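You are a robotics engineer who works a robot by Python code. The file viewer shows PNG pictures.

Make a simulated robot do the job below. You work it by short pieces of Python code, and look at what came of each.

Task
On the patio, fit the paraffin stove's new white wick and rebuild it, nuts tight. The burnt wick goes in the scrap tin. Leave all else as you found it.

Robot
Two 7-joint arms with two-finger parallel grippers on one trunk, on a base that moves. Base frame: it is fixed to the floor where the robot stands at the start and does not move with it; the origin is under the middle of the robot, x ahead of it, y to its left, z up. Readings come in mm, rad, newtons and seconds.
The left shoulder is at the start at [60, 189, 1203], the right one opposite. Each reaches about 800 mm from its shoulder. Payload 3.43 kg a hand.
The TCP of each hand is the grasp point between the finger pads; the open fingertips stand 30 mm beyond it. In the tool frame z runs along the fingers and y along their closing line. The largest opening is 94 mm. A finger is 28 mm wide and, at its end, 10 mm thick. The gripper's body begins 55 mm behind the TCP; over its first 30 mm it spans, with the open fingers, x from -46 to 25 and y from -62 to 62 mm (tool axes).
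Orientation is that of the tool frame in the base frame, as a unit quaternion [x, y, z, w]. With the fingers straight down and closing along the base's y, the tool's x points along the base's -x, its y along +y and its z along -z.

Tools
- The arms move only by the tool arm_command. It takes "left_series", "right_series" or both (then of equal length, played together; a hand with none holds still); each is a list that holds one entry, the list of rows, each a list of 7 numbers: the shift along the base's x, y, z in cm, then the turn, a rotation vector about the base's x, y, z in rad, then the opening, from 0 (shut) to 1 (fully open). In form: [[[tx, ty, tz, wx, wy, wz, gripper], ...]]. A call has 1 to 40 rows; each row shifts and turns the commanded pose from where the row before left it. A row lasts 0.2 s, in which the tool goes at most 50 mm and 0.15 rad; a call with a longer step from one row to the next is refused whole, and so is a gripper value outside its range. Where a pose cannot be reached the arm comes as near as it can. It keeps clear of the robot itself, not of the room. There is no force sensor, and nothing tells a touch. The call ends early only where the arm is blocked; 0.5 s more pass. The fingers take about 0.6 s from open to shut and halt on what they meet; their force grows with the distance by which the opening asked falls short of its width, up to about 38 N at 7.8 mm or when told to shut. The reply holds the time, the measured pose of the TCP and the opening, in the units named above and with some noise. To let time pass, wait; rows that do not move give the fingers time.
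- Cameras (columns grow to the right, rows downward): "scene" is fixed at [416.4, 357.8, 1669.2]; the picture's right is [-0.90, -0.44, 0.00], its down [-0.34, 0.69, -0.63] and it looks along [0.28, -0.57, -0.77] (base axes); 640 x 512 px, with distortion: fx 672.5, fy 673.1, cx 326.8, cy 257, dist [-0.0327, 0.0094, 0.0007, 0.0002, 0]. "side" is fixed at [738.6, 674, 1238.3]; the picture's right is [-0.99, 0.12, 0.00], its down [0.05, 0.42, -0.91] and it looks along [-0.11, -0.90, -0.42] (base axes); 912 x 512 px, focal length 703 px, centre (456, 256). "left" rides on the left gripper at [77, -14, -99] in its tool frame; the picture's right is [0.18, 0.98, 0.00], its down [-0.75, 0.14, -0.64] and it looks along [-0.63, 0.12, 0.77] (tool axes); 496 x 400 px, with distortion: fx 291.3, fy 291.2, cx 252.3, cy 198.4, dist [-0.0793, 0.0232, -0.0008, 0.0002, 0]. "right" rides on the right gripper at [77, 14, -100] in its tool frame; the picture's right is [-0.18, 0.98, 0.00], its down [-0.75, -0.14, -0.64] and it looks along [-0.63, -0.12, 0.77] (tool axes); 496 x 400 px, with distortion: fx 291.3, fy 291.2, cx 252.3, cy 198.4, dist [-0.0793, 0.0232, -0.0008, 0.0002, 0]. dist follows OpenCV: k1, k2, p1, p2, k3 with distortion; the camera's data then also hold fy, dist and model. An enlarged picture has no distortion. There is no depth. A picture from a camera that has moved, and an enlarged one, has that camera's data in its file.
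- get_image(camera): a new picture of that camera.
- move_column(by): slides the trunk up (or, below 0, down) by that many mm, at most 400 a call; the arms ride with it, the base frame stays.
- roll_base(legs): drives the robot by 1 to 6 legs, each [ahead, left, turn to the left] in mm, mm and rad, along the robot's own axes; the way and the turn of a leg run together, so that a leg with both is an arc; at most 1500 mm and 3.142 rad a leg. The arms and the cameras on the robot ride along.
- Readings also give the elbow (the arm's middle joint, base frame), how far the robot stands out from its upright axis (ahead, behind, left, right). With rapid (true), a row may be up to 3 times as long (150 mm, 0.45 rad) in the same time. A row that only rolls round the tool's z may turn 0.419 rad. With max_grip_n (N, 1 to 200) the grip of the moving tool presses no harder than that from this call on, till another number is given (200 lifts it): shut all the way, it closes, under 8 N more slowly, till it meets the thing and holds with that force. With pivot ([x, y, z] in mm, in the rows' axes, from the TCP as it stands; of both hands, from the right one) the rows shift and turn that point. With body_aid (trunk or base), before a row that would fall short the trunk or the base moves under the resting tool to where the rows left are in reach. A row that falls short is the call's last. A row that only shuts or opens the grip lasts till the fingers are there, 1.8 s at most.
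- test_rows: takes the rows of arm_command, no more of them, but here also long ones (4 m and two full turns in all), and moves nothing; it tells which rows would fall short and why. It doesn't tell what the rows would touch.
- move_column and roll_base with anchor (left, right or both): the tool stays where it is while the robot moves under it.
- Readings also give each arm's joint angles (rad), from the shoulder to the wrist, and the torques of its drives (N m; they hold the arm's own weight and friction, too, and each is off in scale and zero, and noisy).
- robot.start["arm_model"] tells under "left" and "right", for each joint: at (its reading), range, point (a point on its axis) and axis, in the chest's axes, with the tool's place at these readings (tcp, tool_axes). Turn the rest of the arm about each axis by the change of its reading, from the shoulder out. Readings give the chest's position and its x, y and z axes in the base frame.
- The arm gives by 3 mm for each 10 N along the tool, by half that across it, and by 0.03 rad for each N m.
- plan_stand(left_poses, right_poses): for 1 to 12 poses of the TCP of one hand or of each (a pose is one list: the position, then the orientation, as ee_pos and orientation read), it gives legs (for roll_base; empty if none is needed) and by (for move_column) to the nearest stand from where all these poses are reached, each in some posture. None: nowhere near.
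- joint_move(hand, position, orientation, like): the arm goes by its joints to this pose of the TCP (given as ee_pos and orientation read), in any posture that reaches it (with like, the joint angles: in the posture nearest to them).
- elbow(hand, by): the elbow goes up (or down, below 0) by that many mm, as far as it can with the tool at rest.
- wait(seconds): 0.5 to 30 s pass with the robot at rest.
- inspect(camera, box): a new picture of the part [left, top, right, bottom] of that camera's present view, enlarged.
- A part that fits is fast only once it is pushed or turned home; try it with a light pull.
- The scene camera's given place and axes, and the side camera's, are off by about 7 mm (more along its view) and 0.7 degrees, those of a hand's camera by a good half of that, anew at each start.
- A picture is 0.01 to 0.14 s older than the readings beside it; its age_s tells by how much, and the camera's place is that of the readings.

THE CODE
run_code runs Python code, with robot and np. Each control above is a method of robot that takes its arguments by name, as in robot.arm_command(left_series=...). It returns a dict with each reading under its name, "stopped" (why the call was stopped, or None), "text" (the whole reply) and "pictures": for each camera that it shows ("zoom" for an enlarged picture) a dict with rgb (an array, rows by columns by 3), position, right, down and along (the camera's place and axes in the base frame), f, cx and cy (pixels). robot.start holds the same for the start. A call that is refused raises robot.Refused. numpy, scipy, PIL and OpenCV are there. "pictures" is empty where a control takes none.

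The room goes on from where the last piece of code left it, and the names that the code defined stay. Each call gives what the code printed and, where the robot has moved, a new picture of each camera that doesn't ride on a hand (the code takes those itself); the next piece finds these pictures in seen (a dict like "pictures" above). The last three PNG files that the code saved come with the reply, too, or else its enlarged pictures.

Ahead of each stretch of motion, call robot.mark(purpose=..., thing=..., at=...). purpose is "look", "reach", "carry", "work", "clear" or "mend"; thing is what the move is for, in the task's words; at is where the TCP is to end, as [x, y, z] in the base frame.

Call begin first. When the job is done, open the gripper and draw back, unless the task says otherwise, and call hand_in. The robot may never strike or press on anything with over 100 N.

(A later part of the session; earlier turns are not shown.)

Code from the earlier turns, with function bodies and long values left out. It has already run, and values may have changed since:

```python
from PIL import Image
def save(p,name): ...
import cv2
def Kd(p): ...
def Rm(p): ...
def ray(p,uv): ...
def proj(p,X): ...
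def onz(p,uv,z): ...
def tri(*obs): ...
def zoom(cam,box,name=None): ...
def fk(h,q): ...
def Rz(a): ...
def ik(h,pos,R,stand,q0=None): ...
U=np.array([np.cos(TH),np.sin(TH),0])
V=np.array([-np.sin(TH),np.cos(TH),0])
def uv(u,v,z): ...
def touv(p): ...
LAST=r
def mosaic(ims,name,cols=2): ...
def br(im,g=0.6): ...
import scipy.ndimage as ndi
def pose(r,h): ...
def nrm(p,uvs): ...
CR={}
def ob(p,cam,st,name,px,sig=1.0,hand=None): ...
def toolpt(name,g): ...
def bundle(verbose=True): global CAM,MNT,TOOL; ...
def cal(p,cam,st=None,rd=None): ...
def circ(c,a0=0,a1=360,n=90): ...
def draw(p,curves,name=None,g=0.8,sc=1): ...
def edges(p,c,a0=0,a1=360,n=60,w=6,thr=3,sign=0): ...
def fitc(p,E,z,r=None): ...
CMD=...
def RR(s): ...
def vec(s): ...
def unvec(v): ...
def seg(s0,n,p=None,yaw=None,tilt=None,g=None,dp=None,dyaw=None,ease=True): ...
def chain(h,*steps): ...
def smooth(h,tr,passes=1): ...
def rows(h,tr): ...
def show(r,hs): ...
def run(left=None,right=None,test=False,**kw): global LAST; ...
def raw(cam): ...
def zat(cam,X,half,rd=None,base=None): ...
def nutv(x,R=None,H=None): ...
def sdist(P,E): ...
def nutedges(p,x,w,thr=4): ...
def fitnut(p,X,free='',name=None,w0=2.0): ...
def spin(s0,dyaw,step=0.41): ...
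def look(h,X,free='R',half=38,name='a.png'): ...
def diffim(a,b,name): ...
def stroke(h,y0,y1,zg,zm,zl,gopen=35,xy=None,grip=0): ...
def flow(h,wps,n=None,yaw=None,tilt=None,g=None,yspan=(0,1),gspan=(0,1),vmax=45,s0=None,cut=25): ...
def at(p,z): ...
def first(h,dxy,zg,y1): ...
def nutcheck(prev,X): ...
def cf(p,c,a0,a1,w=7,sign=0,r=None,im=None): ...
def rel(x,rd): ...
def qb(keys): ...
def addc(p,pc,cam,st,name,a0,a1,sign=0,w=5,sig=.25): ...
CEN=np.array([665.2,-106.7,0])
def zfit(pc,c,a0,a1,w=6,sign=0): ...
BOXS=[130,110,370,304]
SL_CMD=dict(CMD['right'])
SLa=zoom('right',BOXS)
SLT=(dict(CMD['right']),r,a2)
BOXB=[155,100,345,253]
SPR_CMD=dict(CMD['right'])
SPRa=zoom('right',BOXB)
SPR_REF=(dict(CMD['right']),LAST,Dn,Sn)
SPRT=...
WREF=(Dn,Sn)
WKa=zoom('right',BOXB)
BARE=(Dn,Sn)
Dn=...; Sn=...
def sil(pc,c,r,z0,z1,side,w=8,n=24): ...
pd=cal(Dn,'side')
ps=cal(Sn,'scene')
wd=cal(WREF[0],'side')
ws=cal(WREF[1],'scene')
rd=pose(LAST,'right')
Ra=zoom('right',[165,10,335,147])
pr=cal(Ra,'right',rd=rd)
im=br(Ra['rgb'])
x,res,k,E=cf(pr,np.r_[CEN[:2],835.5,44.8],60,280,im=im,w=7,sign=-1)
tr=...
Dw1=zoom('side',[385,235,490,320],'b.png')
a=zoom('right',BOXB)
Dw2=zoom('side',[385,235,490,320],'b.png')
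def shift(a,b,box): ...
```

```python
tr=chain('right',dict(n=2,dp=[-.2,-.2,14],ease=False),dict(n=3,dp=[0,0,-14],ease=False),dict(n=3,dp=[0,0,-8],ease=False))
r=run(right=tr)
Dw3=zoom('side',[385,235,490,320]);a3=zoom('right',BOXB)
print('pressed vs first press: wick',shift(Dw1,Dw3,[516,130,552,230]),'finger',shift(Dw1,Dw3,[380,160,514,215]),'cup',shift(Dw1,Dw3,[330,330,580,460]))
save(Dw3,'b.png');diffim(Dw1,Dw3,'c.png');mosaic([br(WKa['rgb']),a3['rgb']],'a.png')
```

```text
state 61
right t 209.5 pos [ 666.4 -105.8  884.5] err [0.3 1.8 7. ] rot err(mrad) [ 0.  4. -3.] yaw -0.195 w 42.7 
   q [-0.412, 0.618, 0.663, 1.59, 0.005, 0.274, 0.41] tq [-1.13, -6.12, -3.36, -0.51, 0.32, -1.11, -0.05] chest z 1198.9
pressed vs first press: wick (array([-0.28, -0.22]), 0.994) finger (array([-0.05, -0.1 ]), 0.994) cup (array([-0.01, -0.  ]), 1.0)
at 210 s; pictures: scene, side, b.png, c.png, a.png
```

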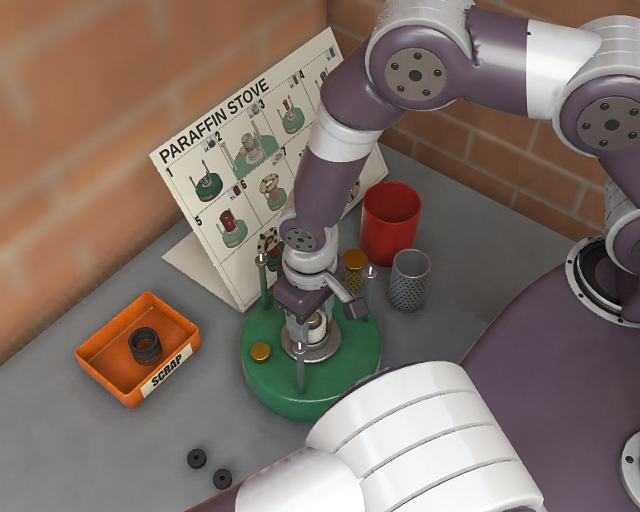

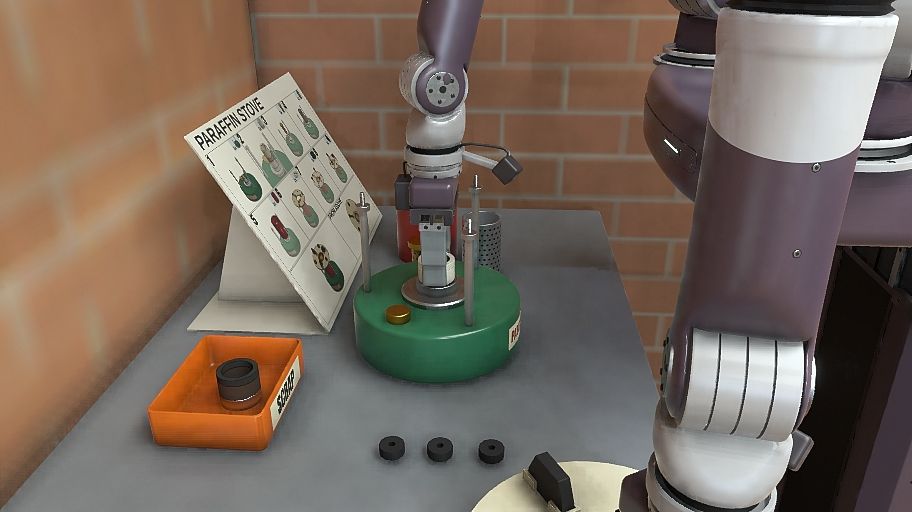

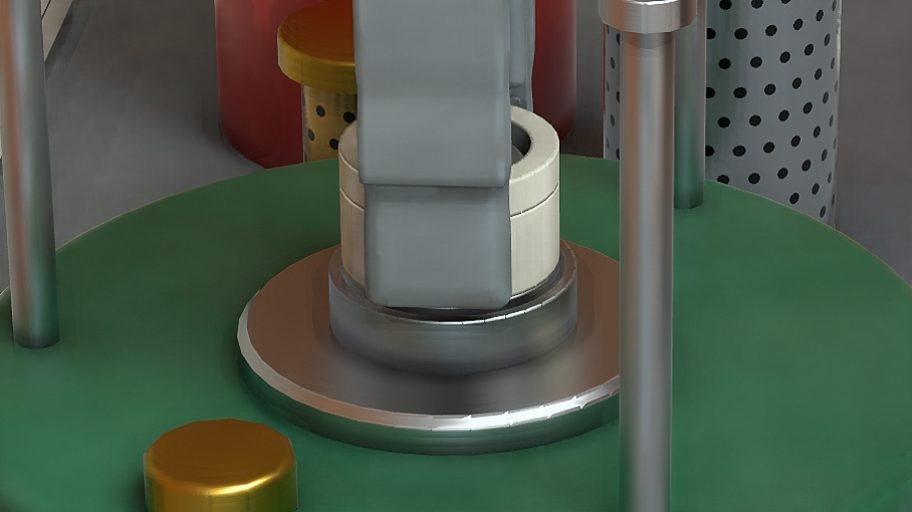

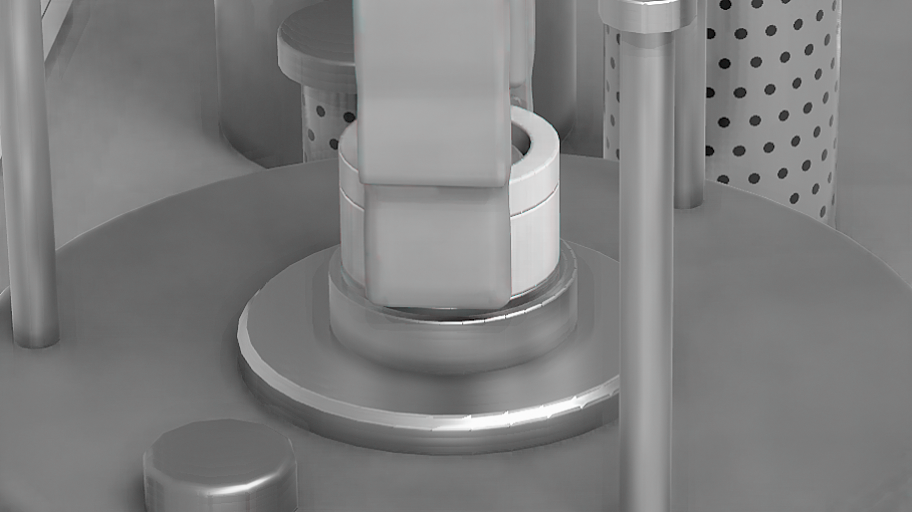

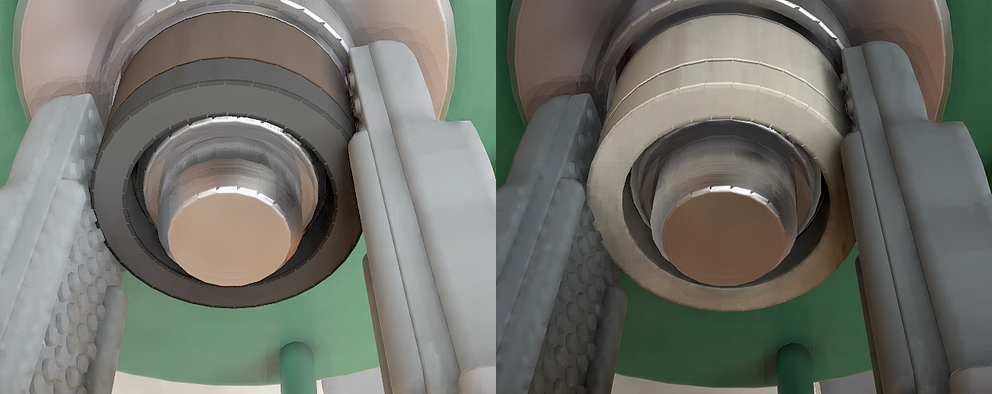

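```python
r=run(right=chain('right',dict(n=3,dp=[0,0,8],ease=False)))
Dw4=zoom('side',[385,235,490,320],'b.png')
print('wick',shift(Dw3,Dw4,[516,130,552,230]),'finger',shift(Dw3,Dw4,[380,160,514,215]),'cup',shift(Dw3,Dw4,[330,330,580,460]))
```

```text
state 62
right t 210.6 pos [ 666.2 -106.4  884.5] err [ 0.1  1.2 -1. ] rot err(mrad) [ 2. -2. -3.] yaw -0.195 w 42.7 
   q [-0.412, 0.606, 0.667, 1.6, 0.005, 0.269, 0.408] tq [0.8, -12.84, -8.25, -1.47, 0.09, -0.3, -0.04] chest z 1198.3
wick (array([-0.  , -7.78]), 0.982) finger (array([-0.11, -8.05]), 0.99) cup (array([-0.01, -0.  ]), 1.0)
at 211 s; pictures: scene, side, b.png
```

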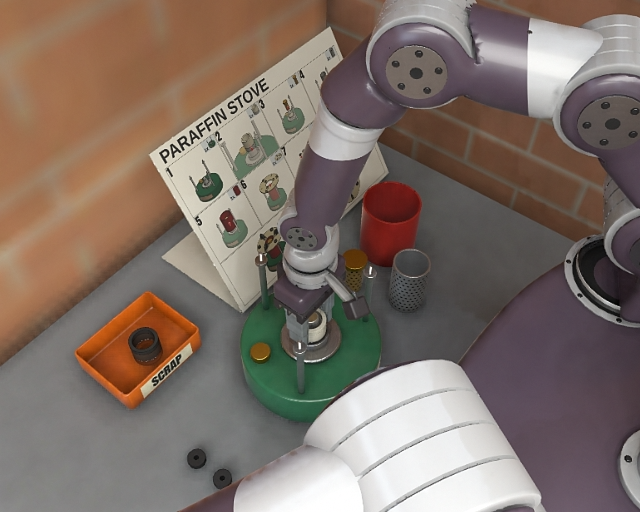

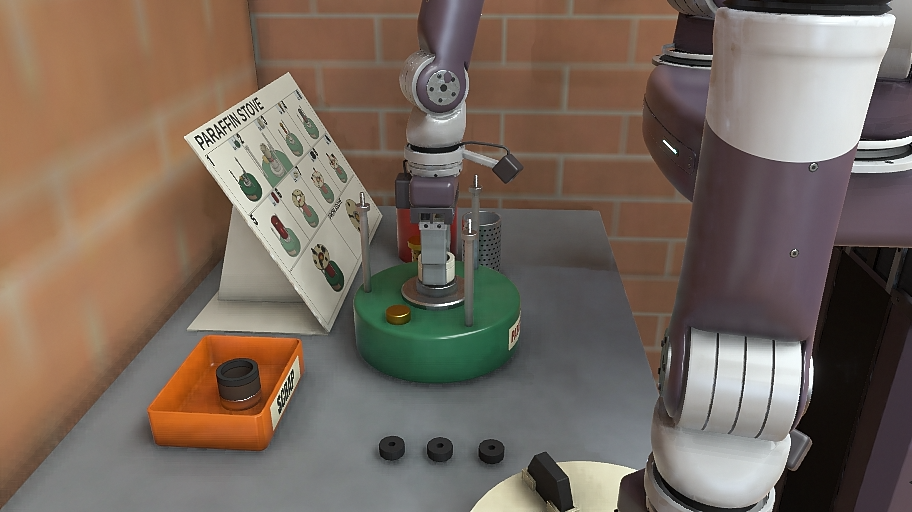

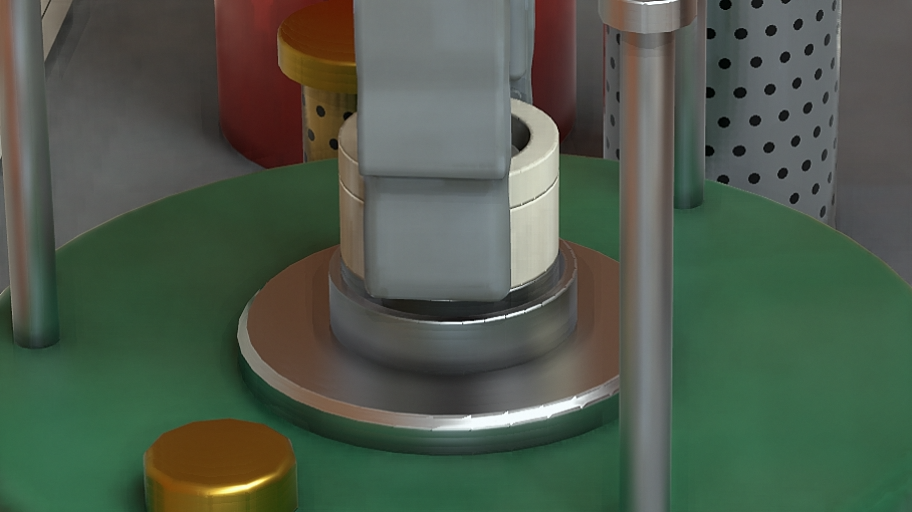

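```python
r=run(right=chain('right',dict(n=2,dp=[-.45,-.25,-3.2],ease=False),dict(n=1,g=56)))
Dw5=zoom('side',[385,235,490,320]);print('wick vs pressed',shift(Dw3,Dw5,[522,130,552,230]))
robot.mark(purpose='reach',thing='brass spreader',at=list(SPRT[0]['p']))
p0=CMD['right']['p'];sp=SPRT[0]['p']
tr=flow('right',[at(p0,1016),at(sp,1016),at(sp,878)],g=56,cut=[28,40],vmax=44)
print([np.r_[touv(t['p'])].round(0).tolist() for t in tr])
r=run(right=tr)
Dw6=zoom('side',[385,235,490,320],'b.png');Sw6=zoom('scene',[268,295,358,367],'c.png')
rd=pose(r,'right');c0=np.r_[sp[:2]+[0,.8],832.0,20.8];Ra=zat('right',c0[:3]-[0,0,10],65);pr=cal(Ra,'right',rd=rd);im=br(Ra['rgb'])
x,res,k,E=cf(pr,c0,-110,90,im=im,w=12);print(x,res,'rel',rel(x,rd))
mosaic([im,raw('right')['rgb']],'a.png')
```

```text
state 63
right t 211.4 pos [ 666.1 -105.3  882.2] err [ 0.45  2.55 -0.1 ] rot err(mrad) [-2.  2. -1.] yaw -0.195 w 56.0 
   q [-0.414, 0.616, 0.668, 1.593, 0.002, 0.265, 0.414] tq [0.43, -13.03, -7.61, -1.25, 0.14, -0.34, -0.08] chest z 1198.4
wick vs pressed (array([-0.31, -0.4 ]), 0.978)
[[674.0, 21.0, 892.0], [674.0, 21.0, 916.0], [674.0, 21.0, 956.0], [674.0, 20.0, 996.0], [681.0, -9.0, 1016.0], [690.0, -48.0, 1016.0], [700.0, -87.0, 1016.0], [709.0, -124.0, 1009.0], [712.0, -138.0, 973.0], [712.0, -138.0, 933.0], [712.0, -138.0, 903.0], [712.0, -138.0, 884.0], [712.0, -138.0, 878.0]]
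state 64
right t 214.4 pos [ 673.2 -270.7  877.9] err [ 0.62  0.63 -0.1 ] rot err(mrad) [ 0.  2. -1.] yaw -0.195 w 56.0 
   q [0.044, 0.668, 0.653, 1.545, 0.0, 0.276, -0.042] tq [0.32, -13.25, -7.49, -1.13, 0.09, -0.34, -0.02] chest z 1203.7
[ 671.18 -269.72  832.     20.73] 0.05 rel [ 2.08  0.58 45.9 ]
at 214 s; pictures: scene, side, b.png, c.png, a.png
```

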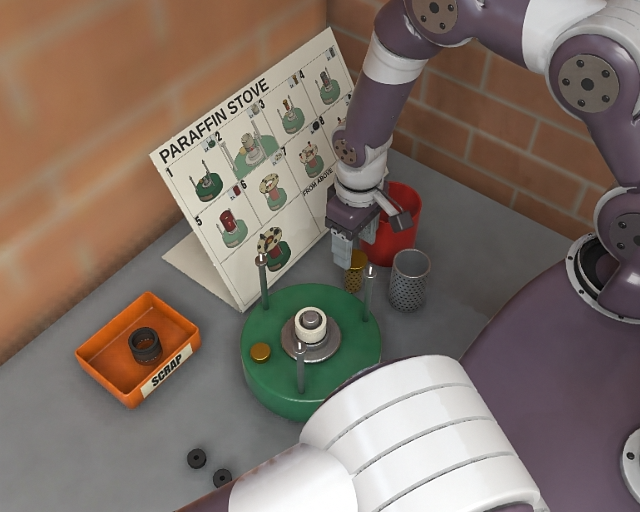

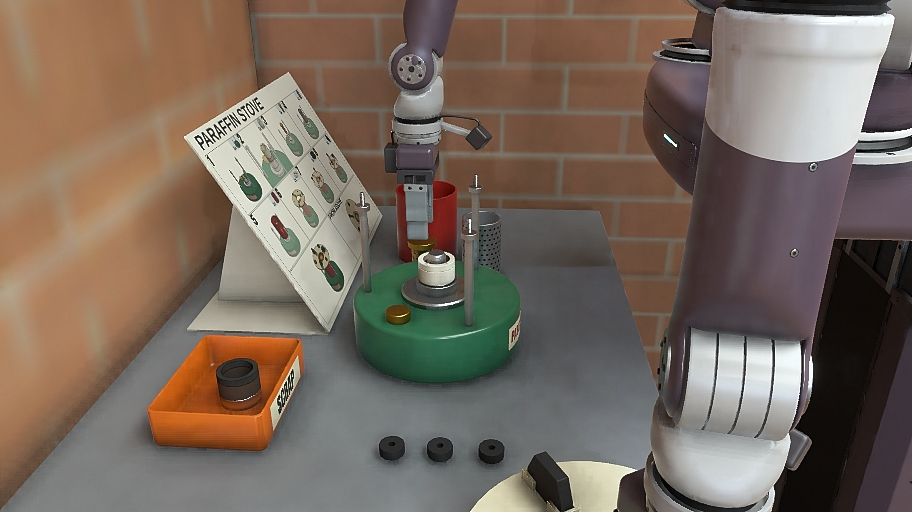

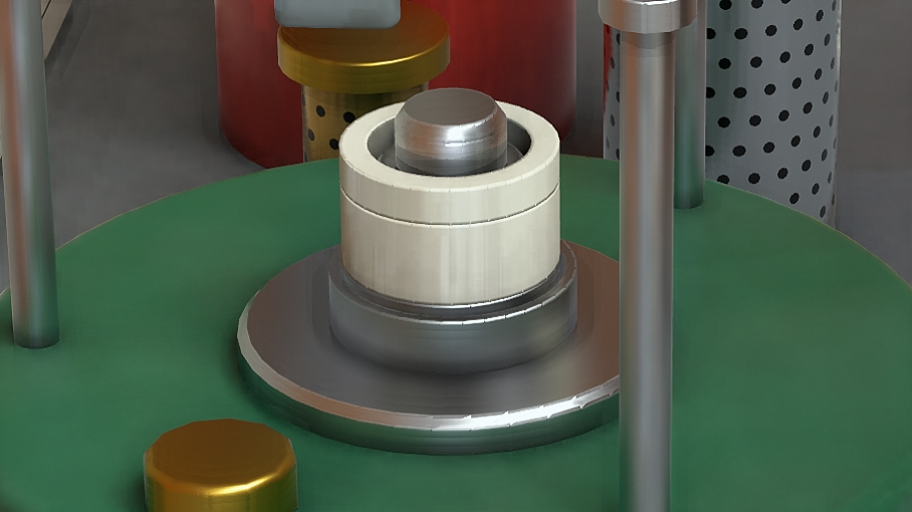

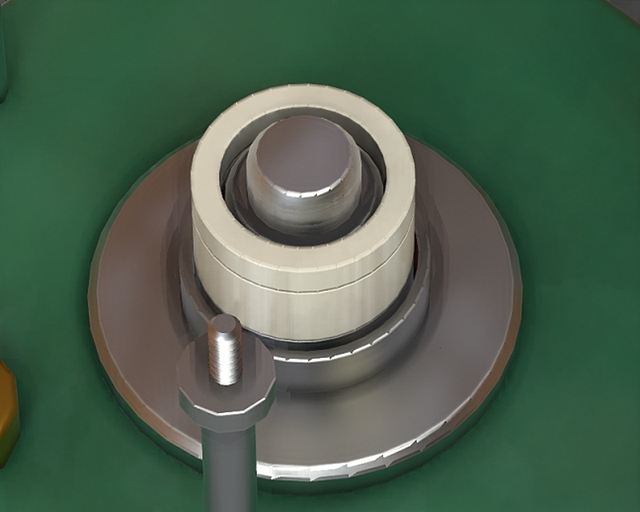

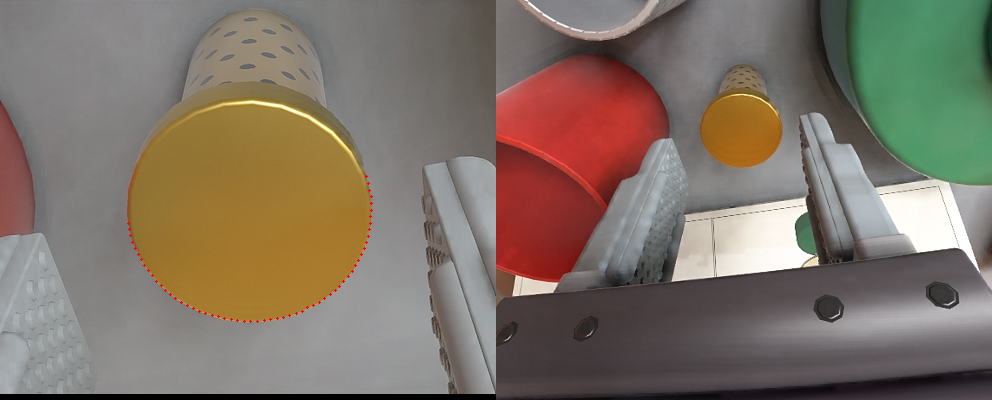

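```python
tr=chain('right',dict(n=4,dp=-1.9*U+.6*V+[0,0,-31.8],g=50),dict(n=1,g=33))
r=run(right=tr);a1=zoom('right',BOXB)
p0=CMD['right']['p'];ST_=SPR_CMD['p']+[-.9,0,0]
tr=flow('right',[at(p0,1068),at(ST_,1068),at(ST_,980)],cut=[40,24],vmax=42)
print([np.r_[touv(t['p'])].round(0).tolist() for t in tr])
assert 38<r['right_gripper_width']<43
robot.mark(purpose='carry',thing='brass spreader',at=list(at(ST_,958)))
r=run(right=tr)
a=zoom('right',BOXB);mosaic([SPRa['rgb'],a1['rgb'],a['rgb']],'a.png',3)
Dn=zoom('side',[385,215,490,320],'b.png');Sn=zoom('scene',[255,270,375,366],'c.png')
pd=cal(Dn,'side');ps=cal(Sn,'scene');qd=cal(SPR_REF[2],'side');qs=cal(SPR_REF[3],'scene')
print('now side',[sil(pd,CEN,15.4,895,908,s)[:2] for s in(-1,1)],'ref',[sil(qd,CEN,15.4,901,914,s)[:2] for s in(-1,1)],'spigot',[sil(cal(BARE[0],'side'),CEN,11.5,873,880,s)[:2] for s in(-1,1)])
print('now scene',[sil(ps,CEN,15.4,897,912,s)[:2] for s in(-1,1)],'ref',[sil(qs,CEN,15.4,903,918,s)[:2] for s in(-1,1)],'post',[sil(cal(BARE[1],'scene'),CEN,15.8,856,868,s)[:2] for s in(-1,1)])
print('bottom',zfit(pd,np.r_[CEN[:2],893,15.4],50,130,w=8))
rd=pose(LAST,'right');Ra=zoom('right',[165,0,335,137]);pr=cal(Ra,'right',rd=rd)
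x,res,k,E=cf(pr,np.r_[CEN[:2],835.5,44.6],60,280,w=7,sign=-1);print('disc',x,res,'rel',rel(x,rd),x[:2]-rd[0][:2])
```

```text
state 65
right t 216.0 pos [ 669.7 -269.3  846. ] err [-1.13  1.08 -0.2 ] rot err(mrad) [ 0.  2. -1.] yaw -0.195 w 40.4 
   q [0.042, 0.757, 0.672, 1.491, 0.002, 0.223, -0.044] tq [0.22, -13.18, -7.84, -1.33, 0.03, -0.2, -0.01] chest z 1203.7
[[710.0, -137.0, 855.0], [710.0, -137.0, 880.0], [710.0, -137.0, 920.0], [710.0, -137.0, 960.0], [710.0, -137.0, 1000.0], [710.0, -136.0, 1040.0], [704.0, -111.0, 1067.0], [695.0, -72.0, 1068.0], [686.0, -33.0, 1068.0], [677.0, 6.0, 1067.0], [674.0, 22.0, 1035.0], [674.0, 22.0, 1005.0], [674.0, 22.0, 986.0], [674.0, 22.0, 980.0]]
state 66
right t 219.3 pos [ 664.2 -107.   981.1] err [-1.08  0.4   1.1 ] rot err(mrad) [-2.  4. -1.] yaw -0.195 w 40.0 
   q [-0.414, 0.372, 0.588, 1.73, 0.002, 0.454, 0.412] tq [0.68, -11.25, -8.3, -2.34, 0.18, -0.33, -0.08] chest z 1203.7
now side [(-0.3, 0.05), (0.07, 0.05)] ref [(-0.6, 0.0), (-0.15, 0.1)] spigot [(-0.24, 0.04), (-0.33, 0.04)]
now scene [(-0.29, 1.06), (-0.1, 0.64)] ref [(0.05, 2.16), (-0.78, 0.81)] post [(-0.45, 1.52), (-0.28, 0.08)]
bottom (np.float64(894.7335825899663), array([894.69, 894.76]), 60)
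disc [ 665.31 -106.77  835.5    43.95] 0.16 rel [ -1.6    0.79 145.59] [1.11 0.23]
at 219 s; pictures: scene, side, a.png, b.png, c.png
```

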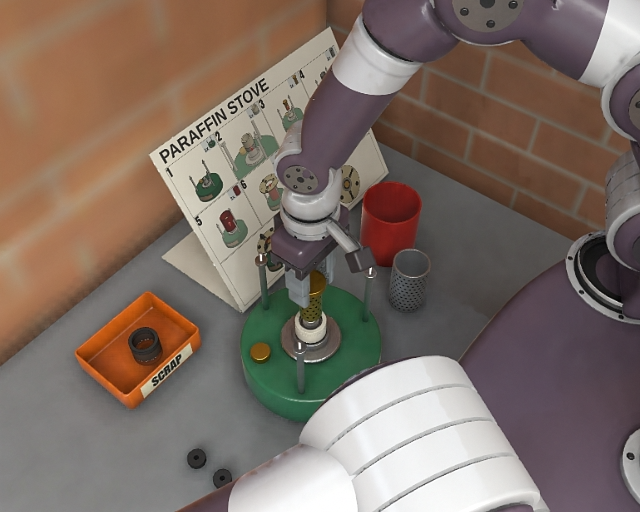

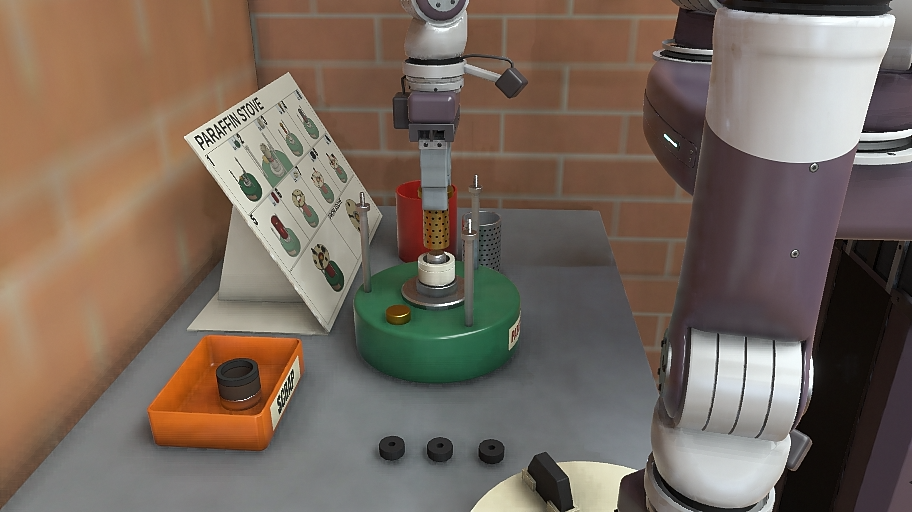

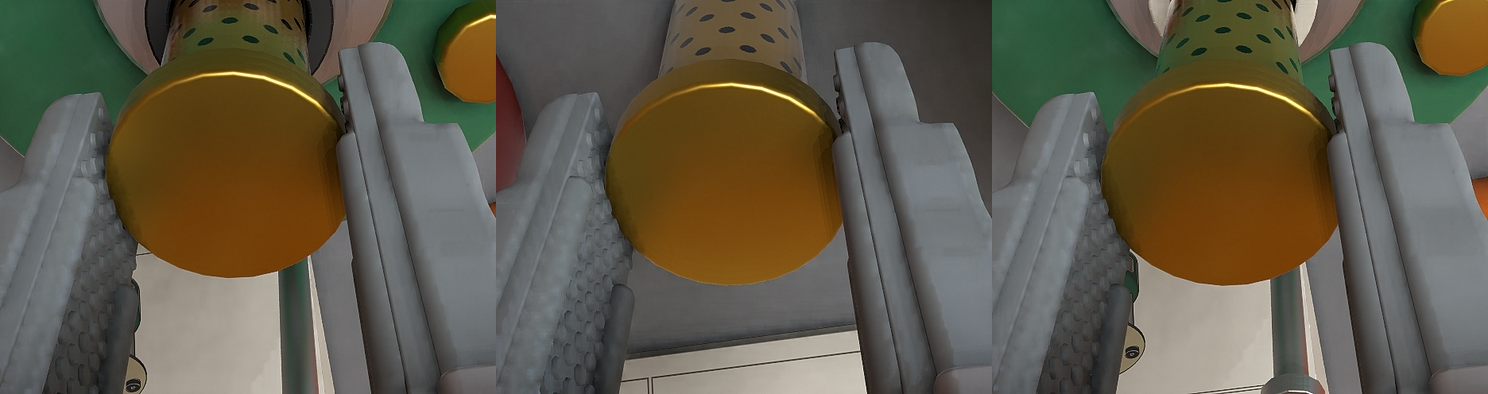

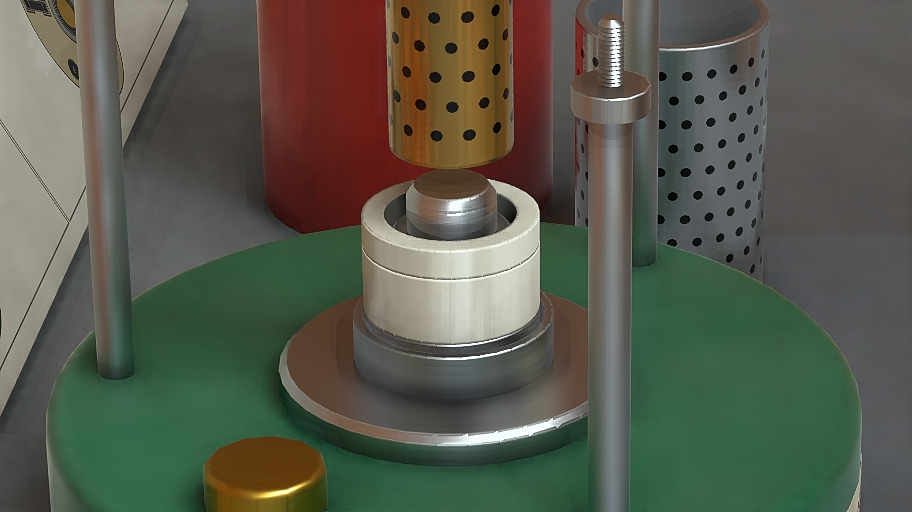

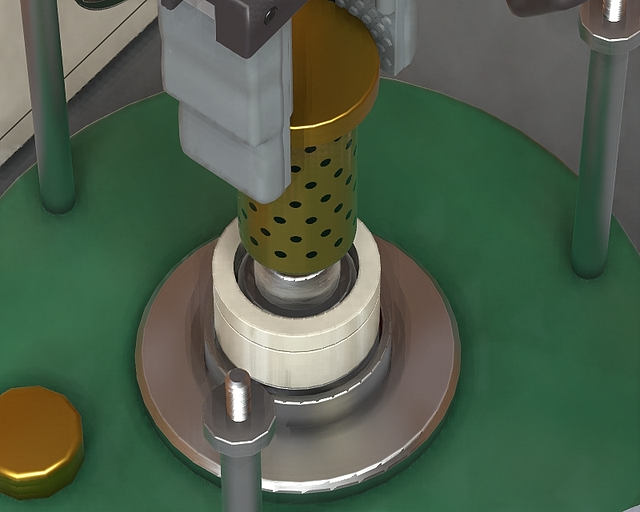

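```python
tr=chain('right',dict(n=2,dp=[.2,0,-10],ease=False),dict(n=4,dp=[0,0,-15],ease=False))
r=run(right=tr)
a=zoom('right',BOXB);mosaic([SPRa['rgb'],a['rgb']],'a.png')
Dn=zoom('side',[375,185,500,325],'b.png');Sn=zoom('scene',[255,270,375,366],'c.png')
print('cap underside',zfit(cal(Dn,'side'),np.r_[CEN[:2],935.5,20.9],135,175,w=6))
```

```text
state 67
right t 220.8 pos [ 665.1 -105.   958.1] err [-0.38  2.4   3.1 ] rot err(mrad) [-4.  2. -1.] yaw -0.195 w 40.0 
   q [-0.415, 0.431, 0.613, 1.698, -0.003, 0.401, 0.421] tq [-0.05, -10.42, -6.91, -1.63, 0.25, -0.59, -0.16] chest z 1203.9
cap underside (np.float64(936.7575408385245), array([936.51, 937.34]), 60)
at 221 s; pictures: scene, side, a.png, b.png, c.png
```

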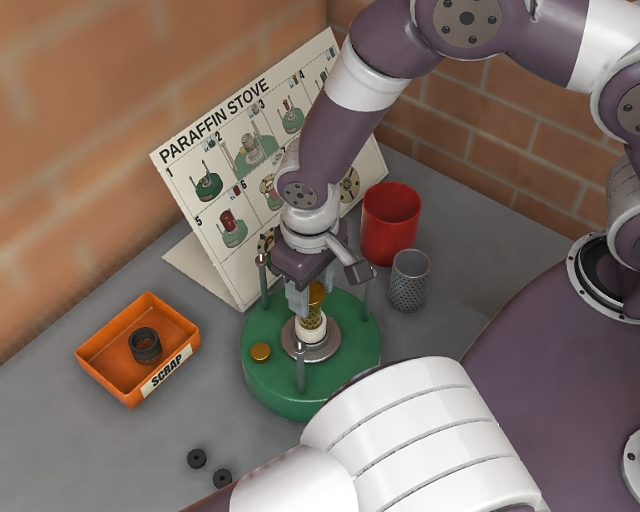

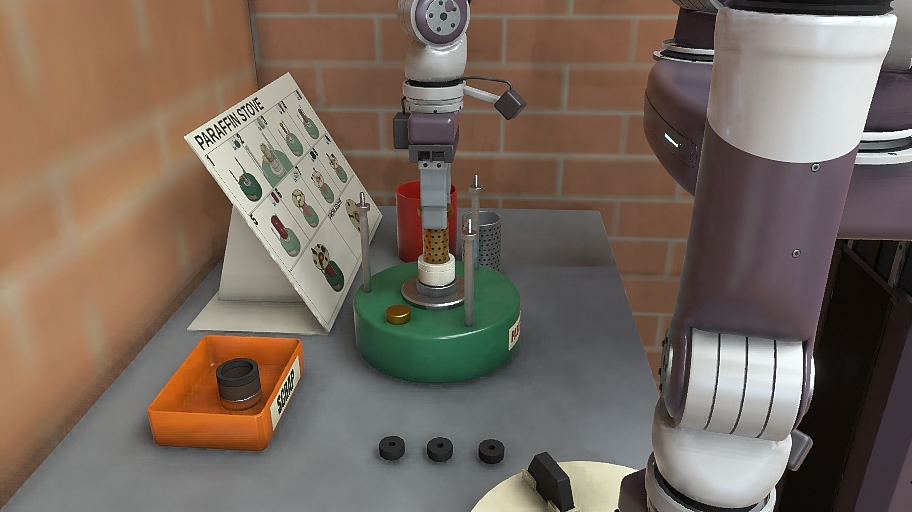

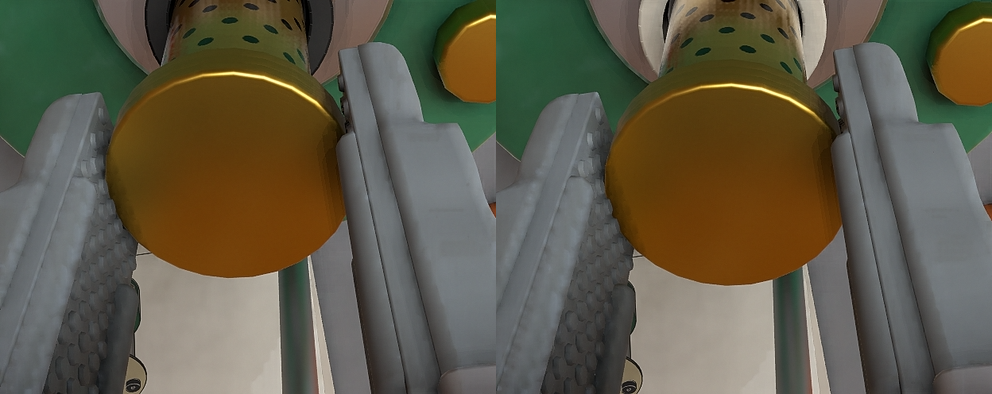

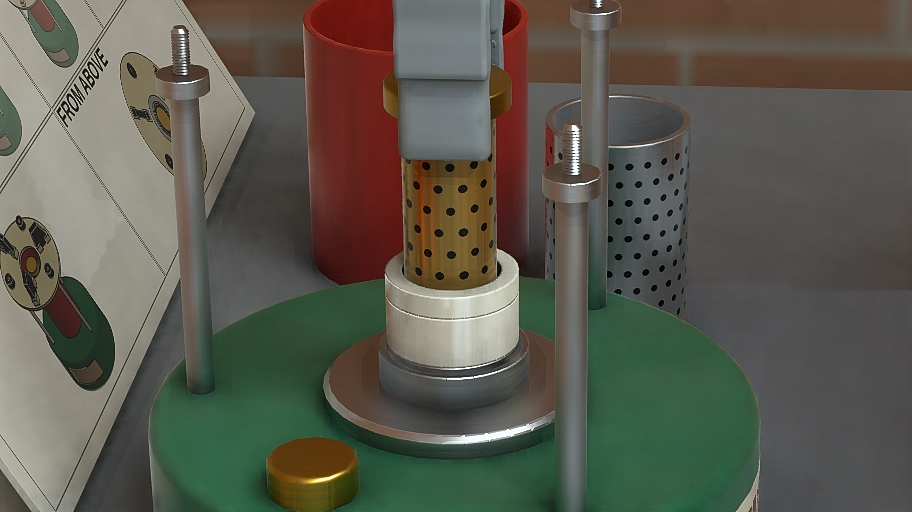

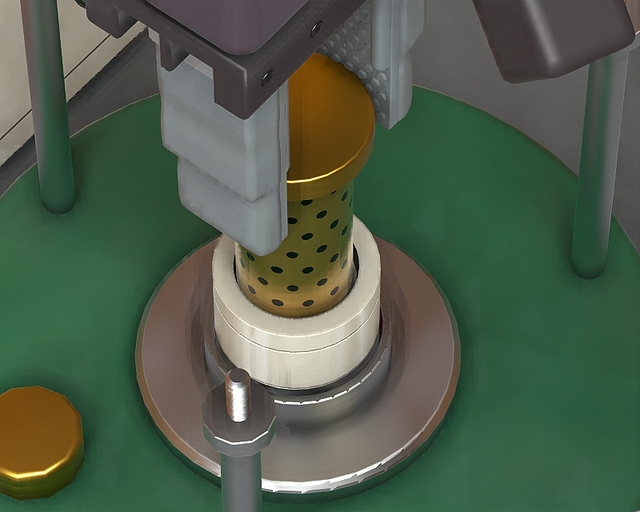

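```python
robot.mark(purpose='clear',thing='brass spreader',at=list(at(CEN,1000)))
r=run(right=chain('right',dict(n=1,dp=[-.5,-.4,1.6]),dict(n=1,g=54)))
robot.mark(purpose='reach',thing='perforated sleeve',at=list(SLT[0]['p']))
p0=CMD['right']['p'];sp=SLT[0]['p']+[-.8,0,0]
tr=flow('right',[at(p0,1016),at(sp,1016),at(sp,900)],g=76,gspan=(.3,.7),cut=[24,40],vmax=44)
print([np.r_[touv(t['p'])].round(0).tolist() for t in tr])
r=run(right=tr)
Dsp=zoom('side',[375,185,500,325],'b.png');Ssp=zoom('scene',[255,270,375,366],'c.png')
print('cap',cf(cal(Ssp,'scene'),CR['capO'],-140,20)[:3],zfit(cal(Dsp,'side'),CR['capO'],-170,-20),CR['capO'])
rd=pose(r,'right');c0=np.r_[580.6,-285,854.7,29.35];Ra=zat('right',c0[:3]-[0,0,5],80);pr=cal(Ra,'right',rd=rd);im=br(Ra['rgb'])
x,res,k,E=cf(pr,c0,-110,90,im=im,w=9,sign=0);print(x,res,'rel',rel(x,rd))
mosaic([im,raw('right')['rgb']],'a.png')
```

```text
state 68
right t 221.4 pos [ 665.  -105.1  956. ] err [ 0.02  2.7  -0.6 ] rot err(mrad) [-2.  2.  1.] yaw -0.195 w 54.1 
   q [-0.414, 0.429, 0.614, 1.702, 0.0, 0.4, 0.414] tq [0.28, -11.71, -8.16, -1.81, 0.11, -0.28, -0.05] chest z 1204.8
[[673.0, 21.0, 966.0], [673.0, 21.0, 992.0], [666.0, -6.0, 1016.0], [656.0, -47.0, 1016.0], [645.0, -88.0, 1016.0], [635.0, -129.0, 1016.0], [626.0, -165.0, 1000.0], [624.0, -170.0, 959.0], [624.0, -170.0, 926.0], [624.0, -170.0, 907.0], [624.0, -170.0, 900.0]]
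state 69
right t 224.0 pos [ 579.2 -285.1  900.1] err [-1.08  1.04  0.1 ] rot err(mrad) [0. 0. 1.] yaw -0.195 w 76.0 
   q [0.171, 0.408, 0.81, 1.838, -0.003, 0.086, -0.171] tq [0.32, -10.57, -6.54, -0.21, 0.02, -0.36, -0.02] chest z 1204.9
cap (array([ 666.12, -106.06,  943.54,   20.79]), 0.04, 60) (np.float64(943.6686533416225), array([943.33, 943.8 ]), 60) [ 665.46 -106.48  943.54   20.77]
[ 578.72 -284.93  854.7    29.5 ] 0.29 rel [ 0.5   0.07 45.4 ]
at 224 s; pictures: scene, side, b.png, c.png, a.png
```

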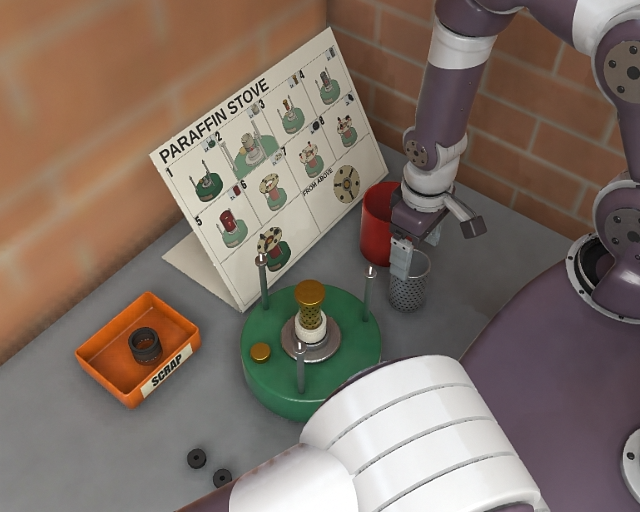

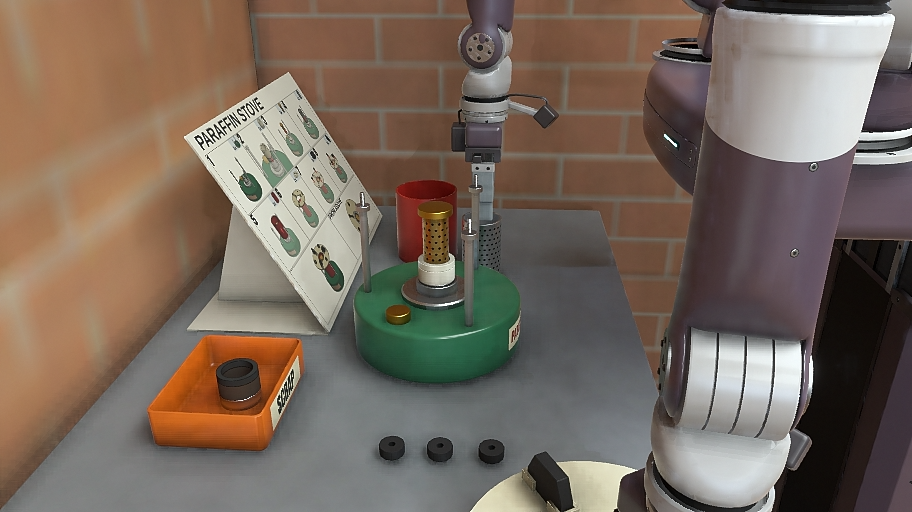

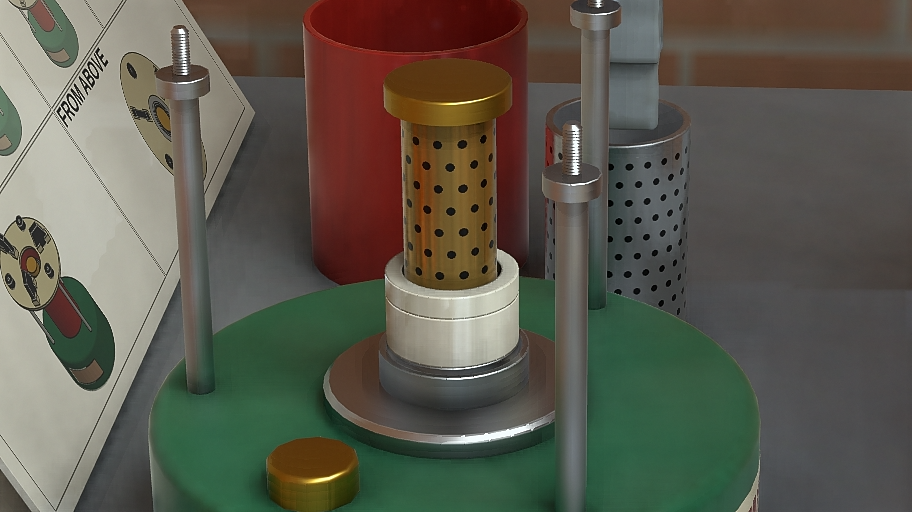

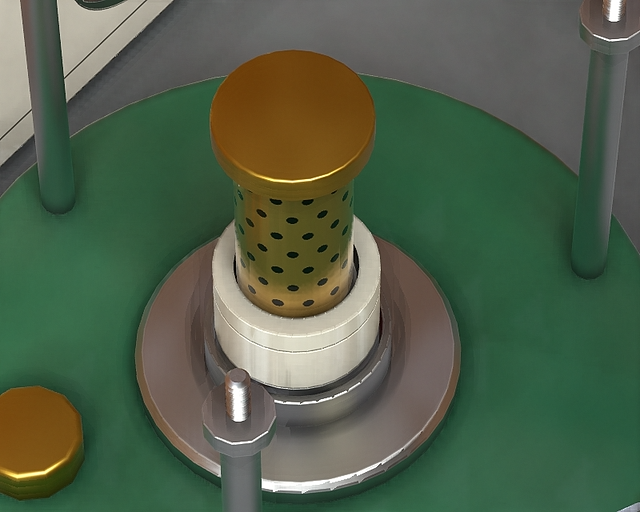

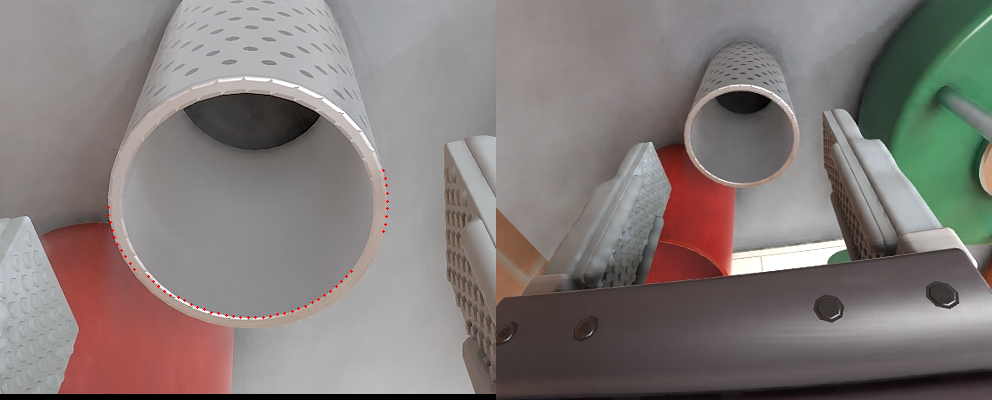

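```python
im=br(Ra['rgb'])
x,res,k,E=cf(pr,np.r_[580.6,-285.4,854.7,29.35],-110,110,im=im,w=4,sign=0);print(x,res,'rel',rel(x,rd));xs=x.copy()
x,res,k,E=cf(pr,np.r_[xs[:3],26.6],110,240,im=im,w=4,sign=1);print(x,res,'rel',rel(x,rd))
Image.fromarray(im).save('a.png')
```

```text
[ 578.88 -285.26  854.7    29.52] 0.26 rel [ 0.29 -0.22 45.4 ]
[ 581.54 -285.45  854.7    28.65] 0.04 rel [-2.36  0.11 45.4 ]
at 224 s; pictures: a.png
```

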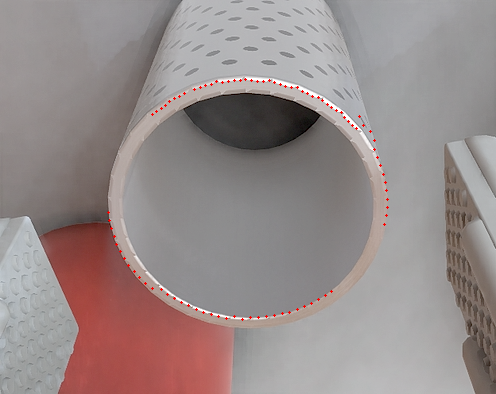

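```python
x,res,n=fitc(pr,np.array([(108,208),(388,205),(245,328),(245,75),(150,293),(345,293),(152,111),(340,110)],float),854.7);print(x,res,rel(x,rd))
x,res,n=fitc(pr,np.array([(123,208),(374,205),(245,316),(245,93)],float),854.7);print(x,res,rel(x,rd))
draw(pr,[circ(np.r_[x[:3],29.4]),circ(np.r_[x[:3],26.6])],'a.png',sc=2);
```

```text
[ 581.95 -285.76  854.7    29.66] 0.16 [-2.83 -0.11 45.4 ]
[ 581.69 -285.43  854.7    26.52] 0.13 [-2.5   0.15 45.4 ]
at 224 s; pictures: a.png
```

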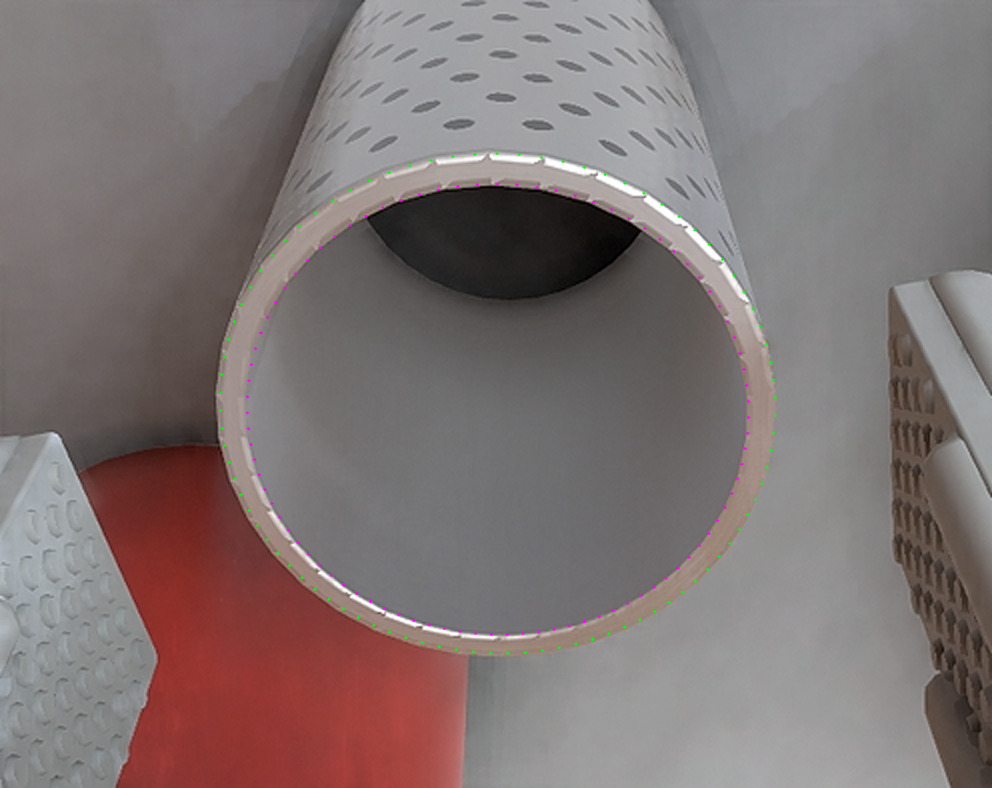

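```python
tr=chain('right',dict(n=4,dp=2.2*U+[0,0,-38.5],g=68),dict(n=1,g=51))
r=run(right=tr);a1=zoom('right',BOXS)
p0=CMD['right']['p'];ST_=SL_CMD['p']+[0,-.7,0]
tr=flow('right',[at(p0,1088),at(ST_,1088),at(ST_,1050)],cut=[45,20],vmax=42)
print([np.r_[touv(t['p'])].round(0).tolist() for t in tr])
assert 56<r['right_gripper_width']<61
robot.mark(purpose='carry',thing='perforated sleeve',at=list(at(ST_,938.5)))
r=run(right=tr)
a=zoom('right',BOXS);mosaic([SLa['rgb'],a1['rgb'],a['rgb']],'a.png',3)
Dn=zoom('side',[375,130,500,270],'b.png');Sn=zoom('scene',[250,235,380,339],'c.png')
pd=cal(Dn,'side');ps=cal(Sn,'scene')
print('now side',[sil(pd,CEN,29.4,952,975,s,w=12)[:2] for s in(-1,1)],[sil(pd,CEN,29.4,990,1015,s,w=12)[:2] for s in(-1,1)])
print('now scene',[sil(ps,CEN,29.4,952,975,s,w=12)[:2] for s in(-1,1)])
print('bottom',zfit(pd,np.r_[CEN[:2],948,29.4],50,130,w=8))
```

```text
state 70
right t 226.0 pos [ 581.5 -285.7  861.5] err [-0.94  0.86  0.  ] rot err(mrad) [-4.  4.  1.] yaw -0.195 w 58.1 
   q [0.169, 0.471, 0.881, 1.733, -0.033, 0.059, -0.138] tq [0.51, -11.13, -6.66, -0.53, 0.05, -0.2, -0.03] chest z 1192.7
[[626.0, -170.0, 870.0], [626.0, -170.0, 894.0], [626.0, -170.0, 933.0], [626.0, -170.0, 972.0], [626.0, -170.0, 1011.0], [626.0, -170.0, 1050.0], [631.0, -152.0, 1082.0], [640.0, -115.0, 1088.0], [649.0, -77.0, 1088.0], [659.0, -39.0, 1088.0], [668.0, -2.0, 1088.0], [673.0, 20.0, 1074.0], [673.0, 21.0, 1056.0], [673.0, 21.0, 1050.0]]
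state 71
right t 229.1 pos [ 664.4 -107.8 1051.2] err [-0.69  0.19  1.2 ] rot err(mrad) [-2.  2. -1.] yaw -0.195 w 58.1 
   q [-0.412, 0.227, 0.508, 1.772, 0.002, 0.637, 0.41] tq [0.49, -10.94, -8.49, -2.85, 0.07, -0.31, -0.02] chest z 1203.3
now side [(1.22, 0.06), (-0.23, 2.49)] [(2.18, 0.66), (0.51, 4.0)]
now scene [(1.19, 0.0), (-0.68, 2.64)]
bottom (np.float64(949.1331497752876), array([948.69, 949.28]), 60)
at 229 s; pictures: scene, side, a.png, b.png, c.png
```

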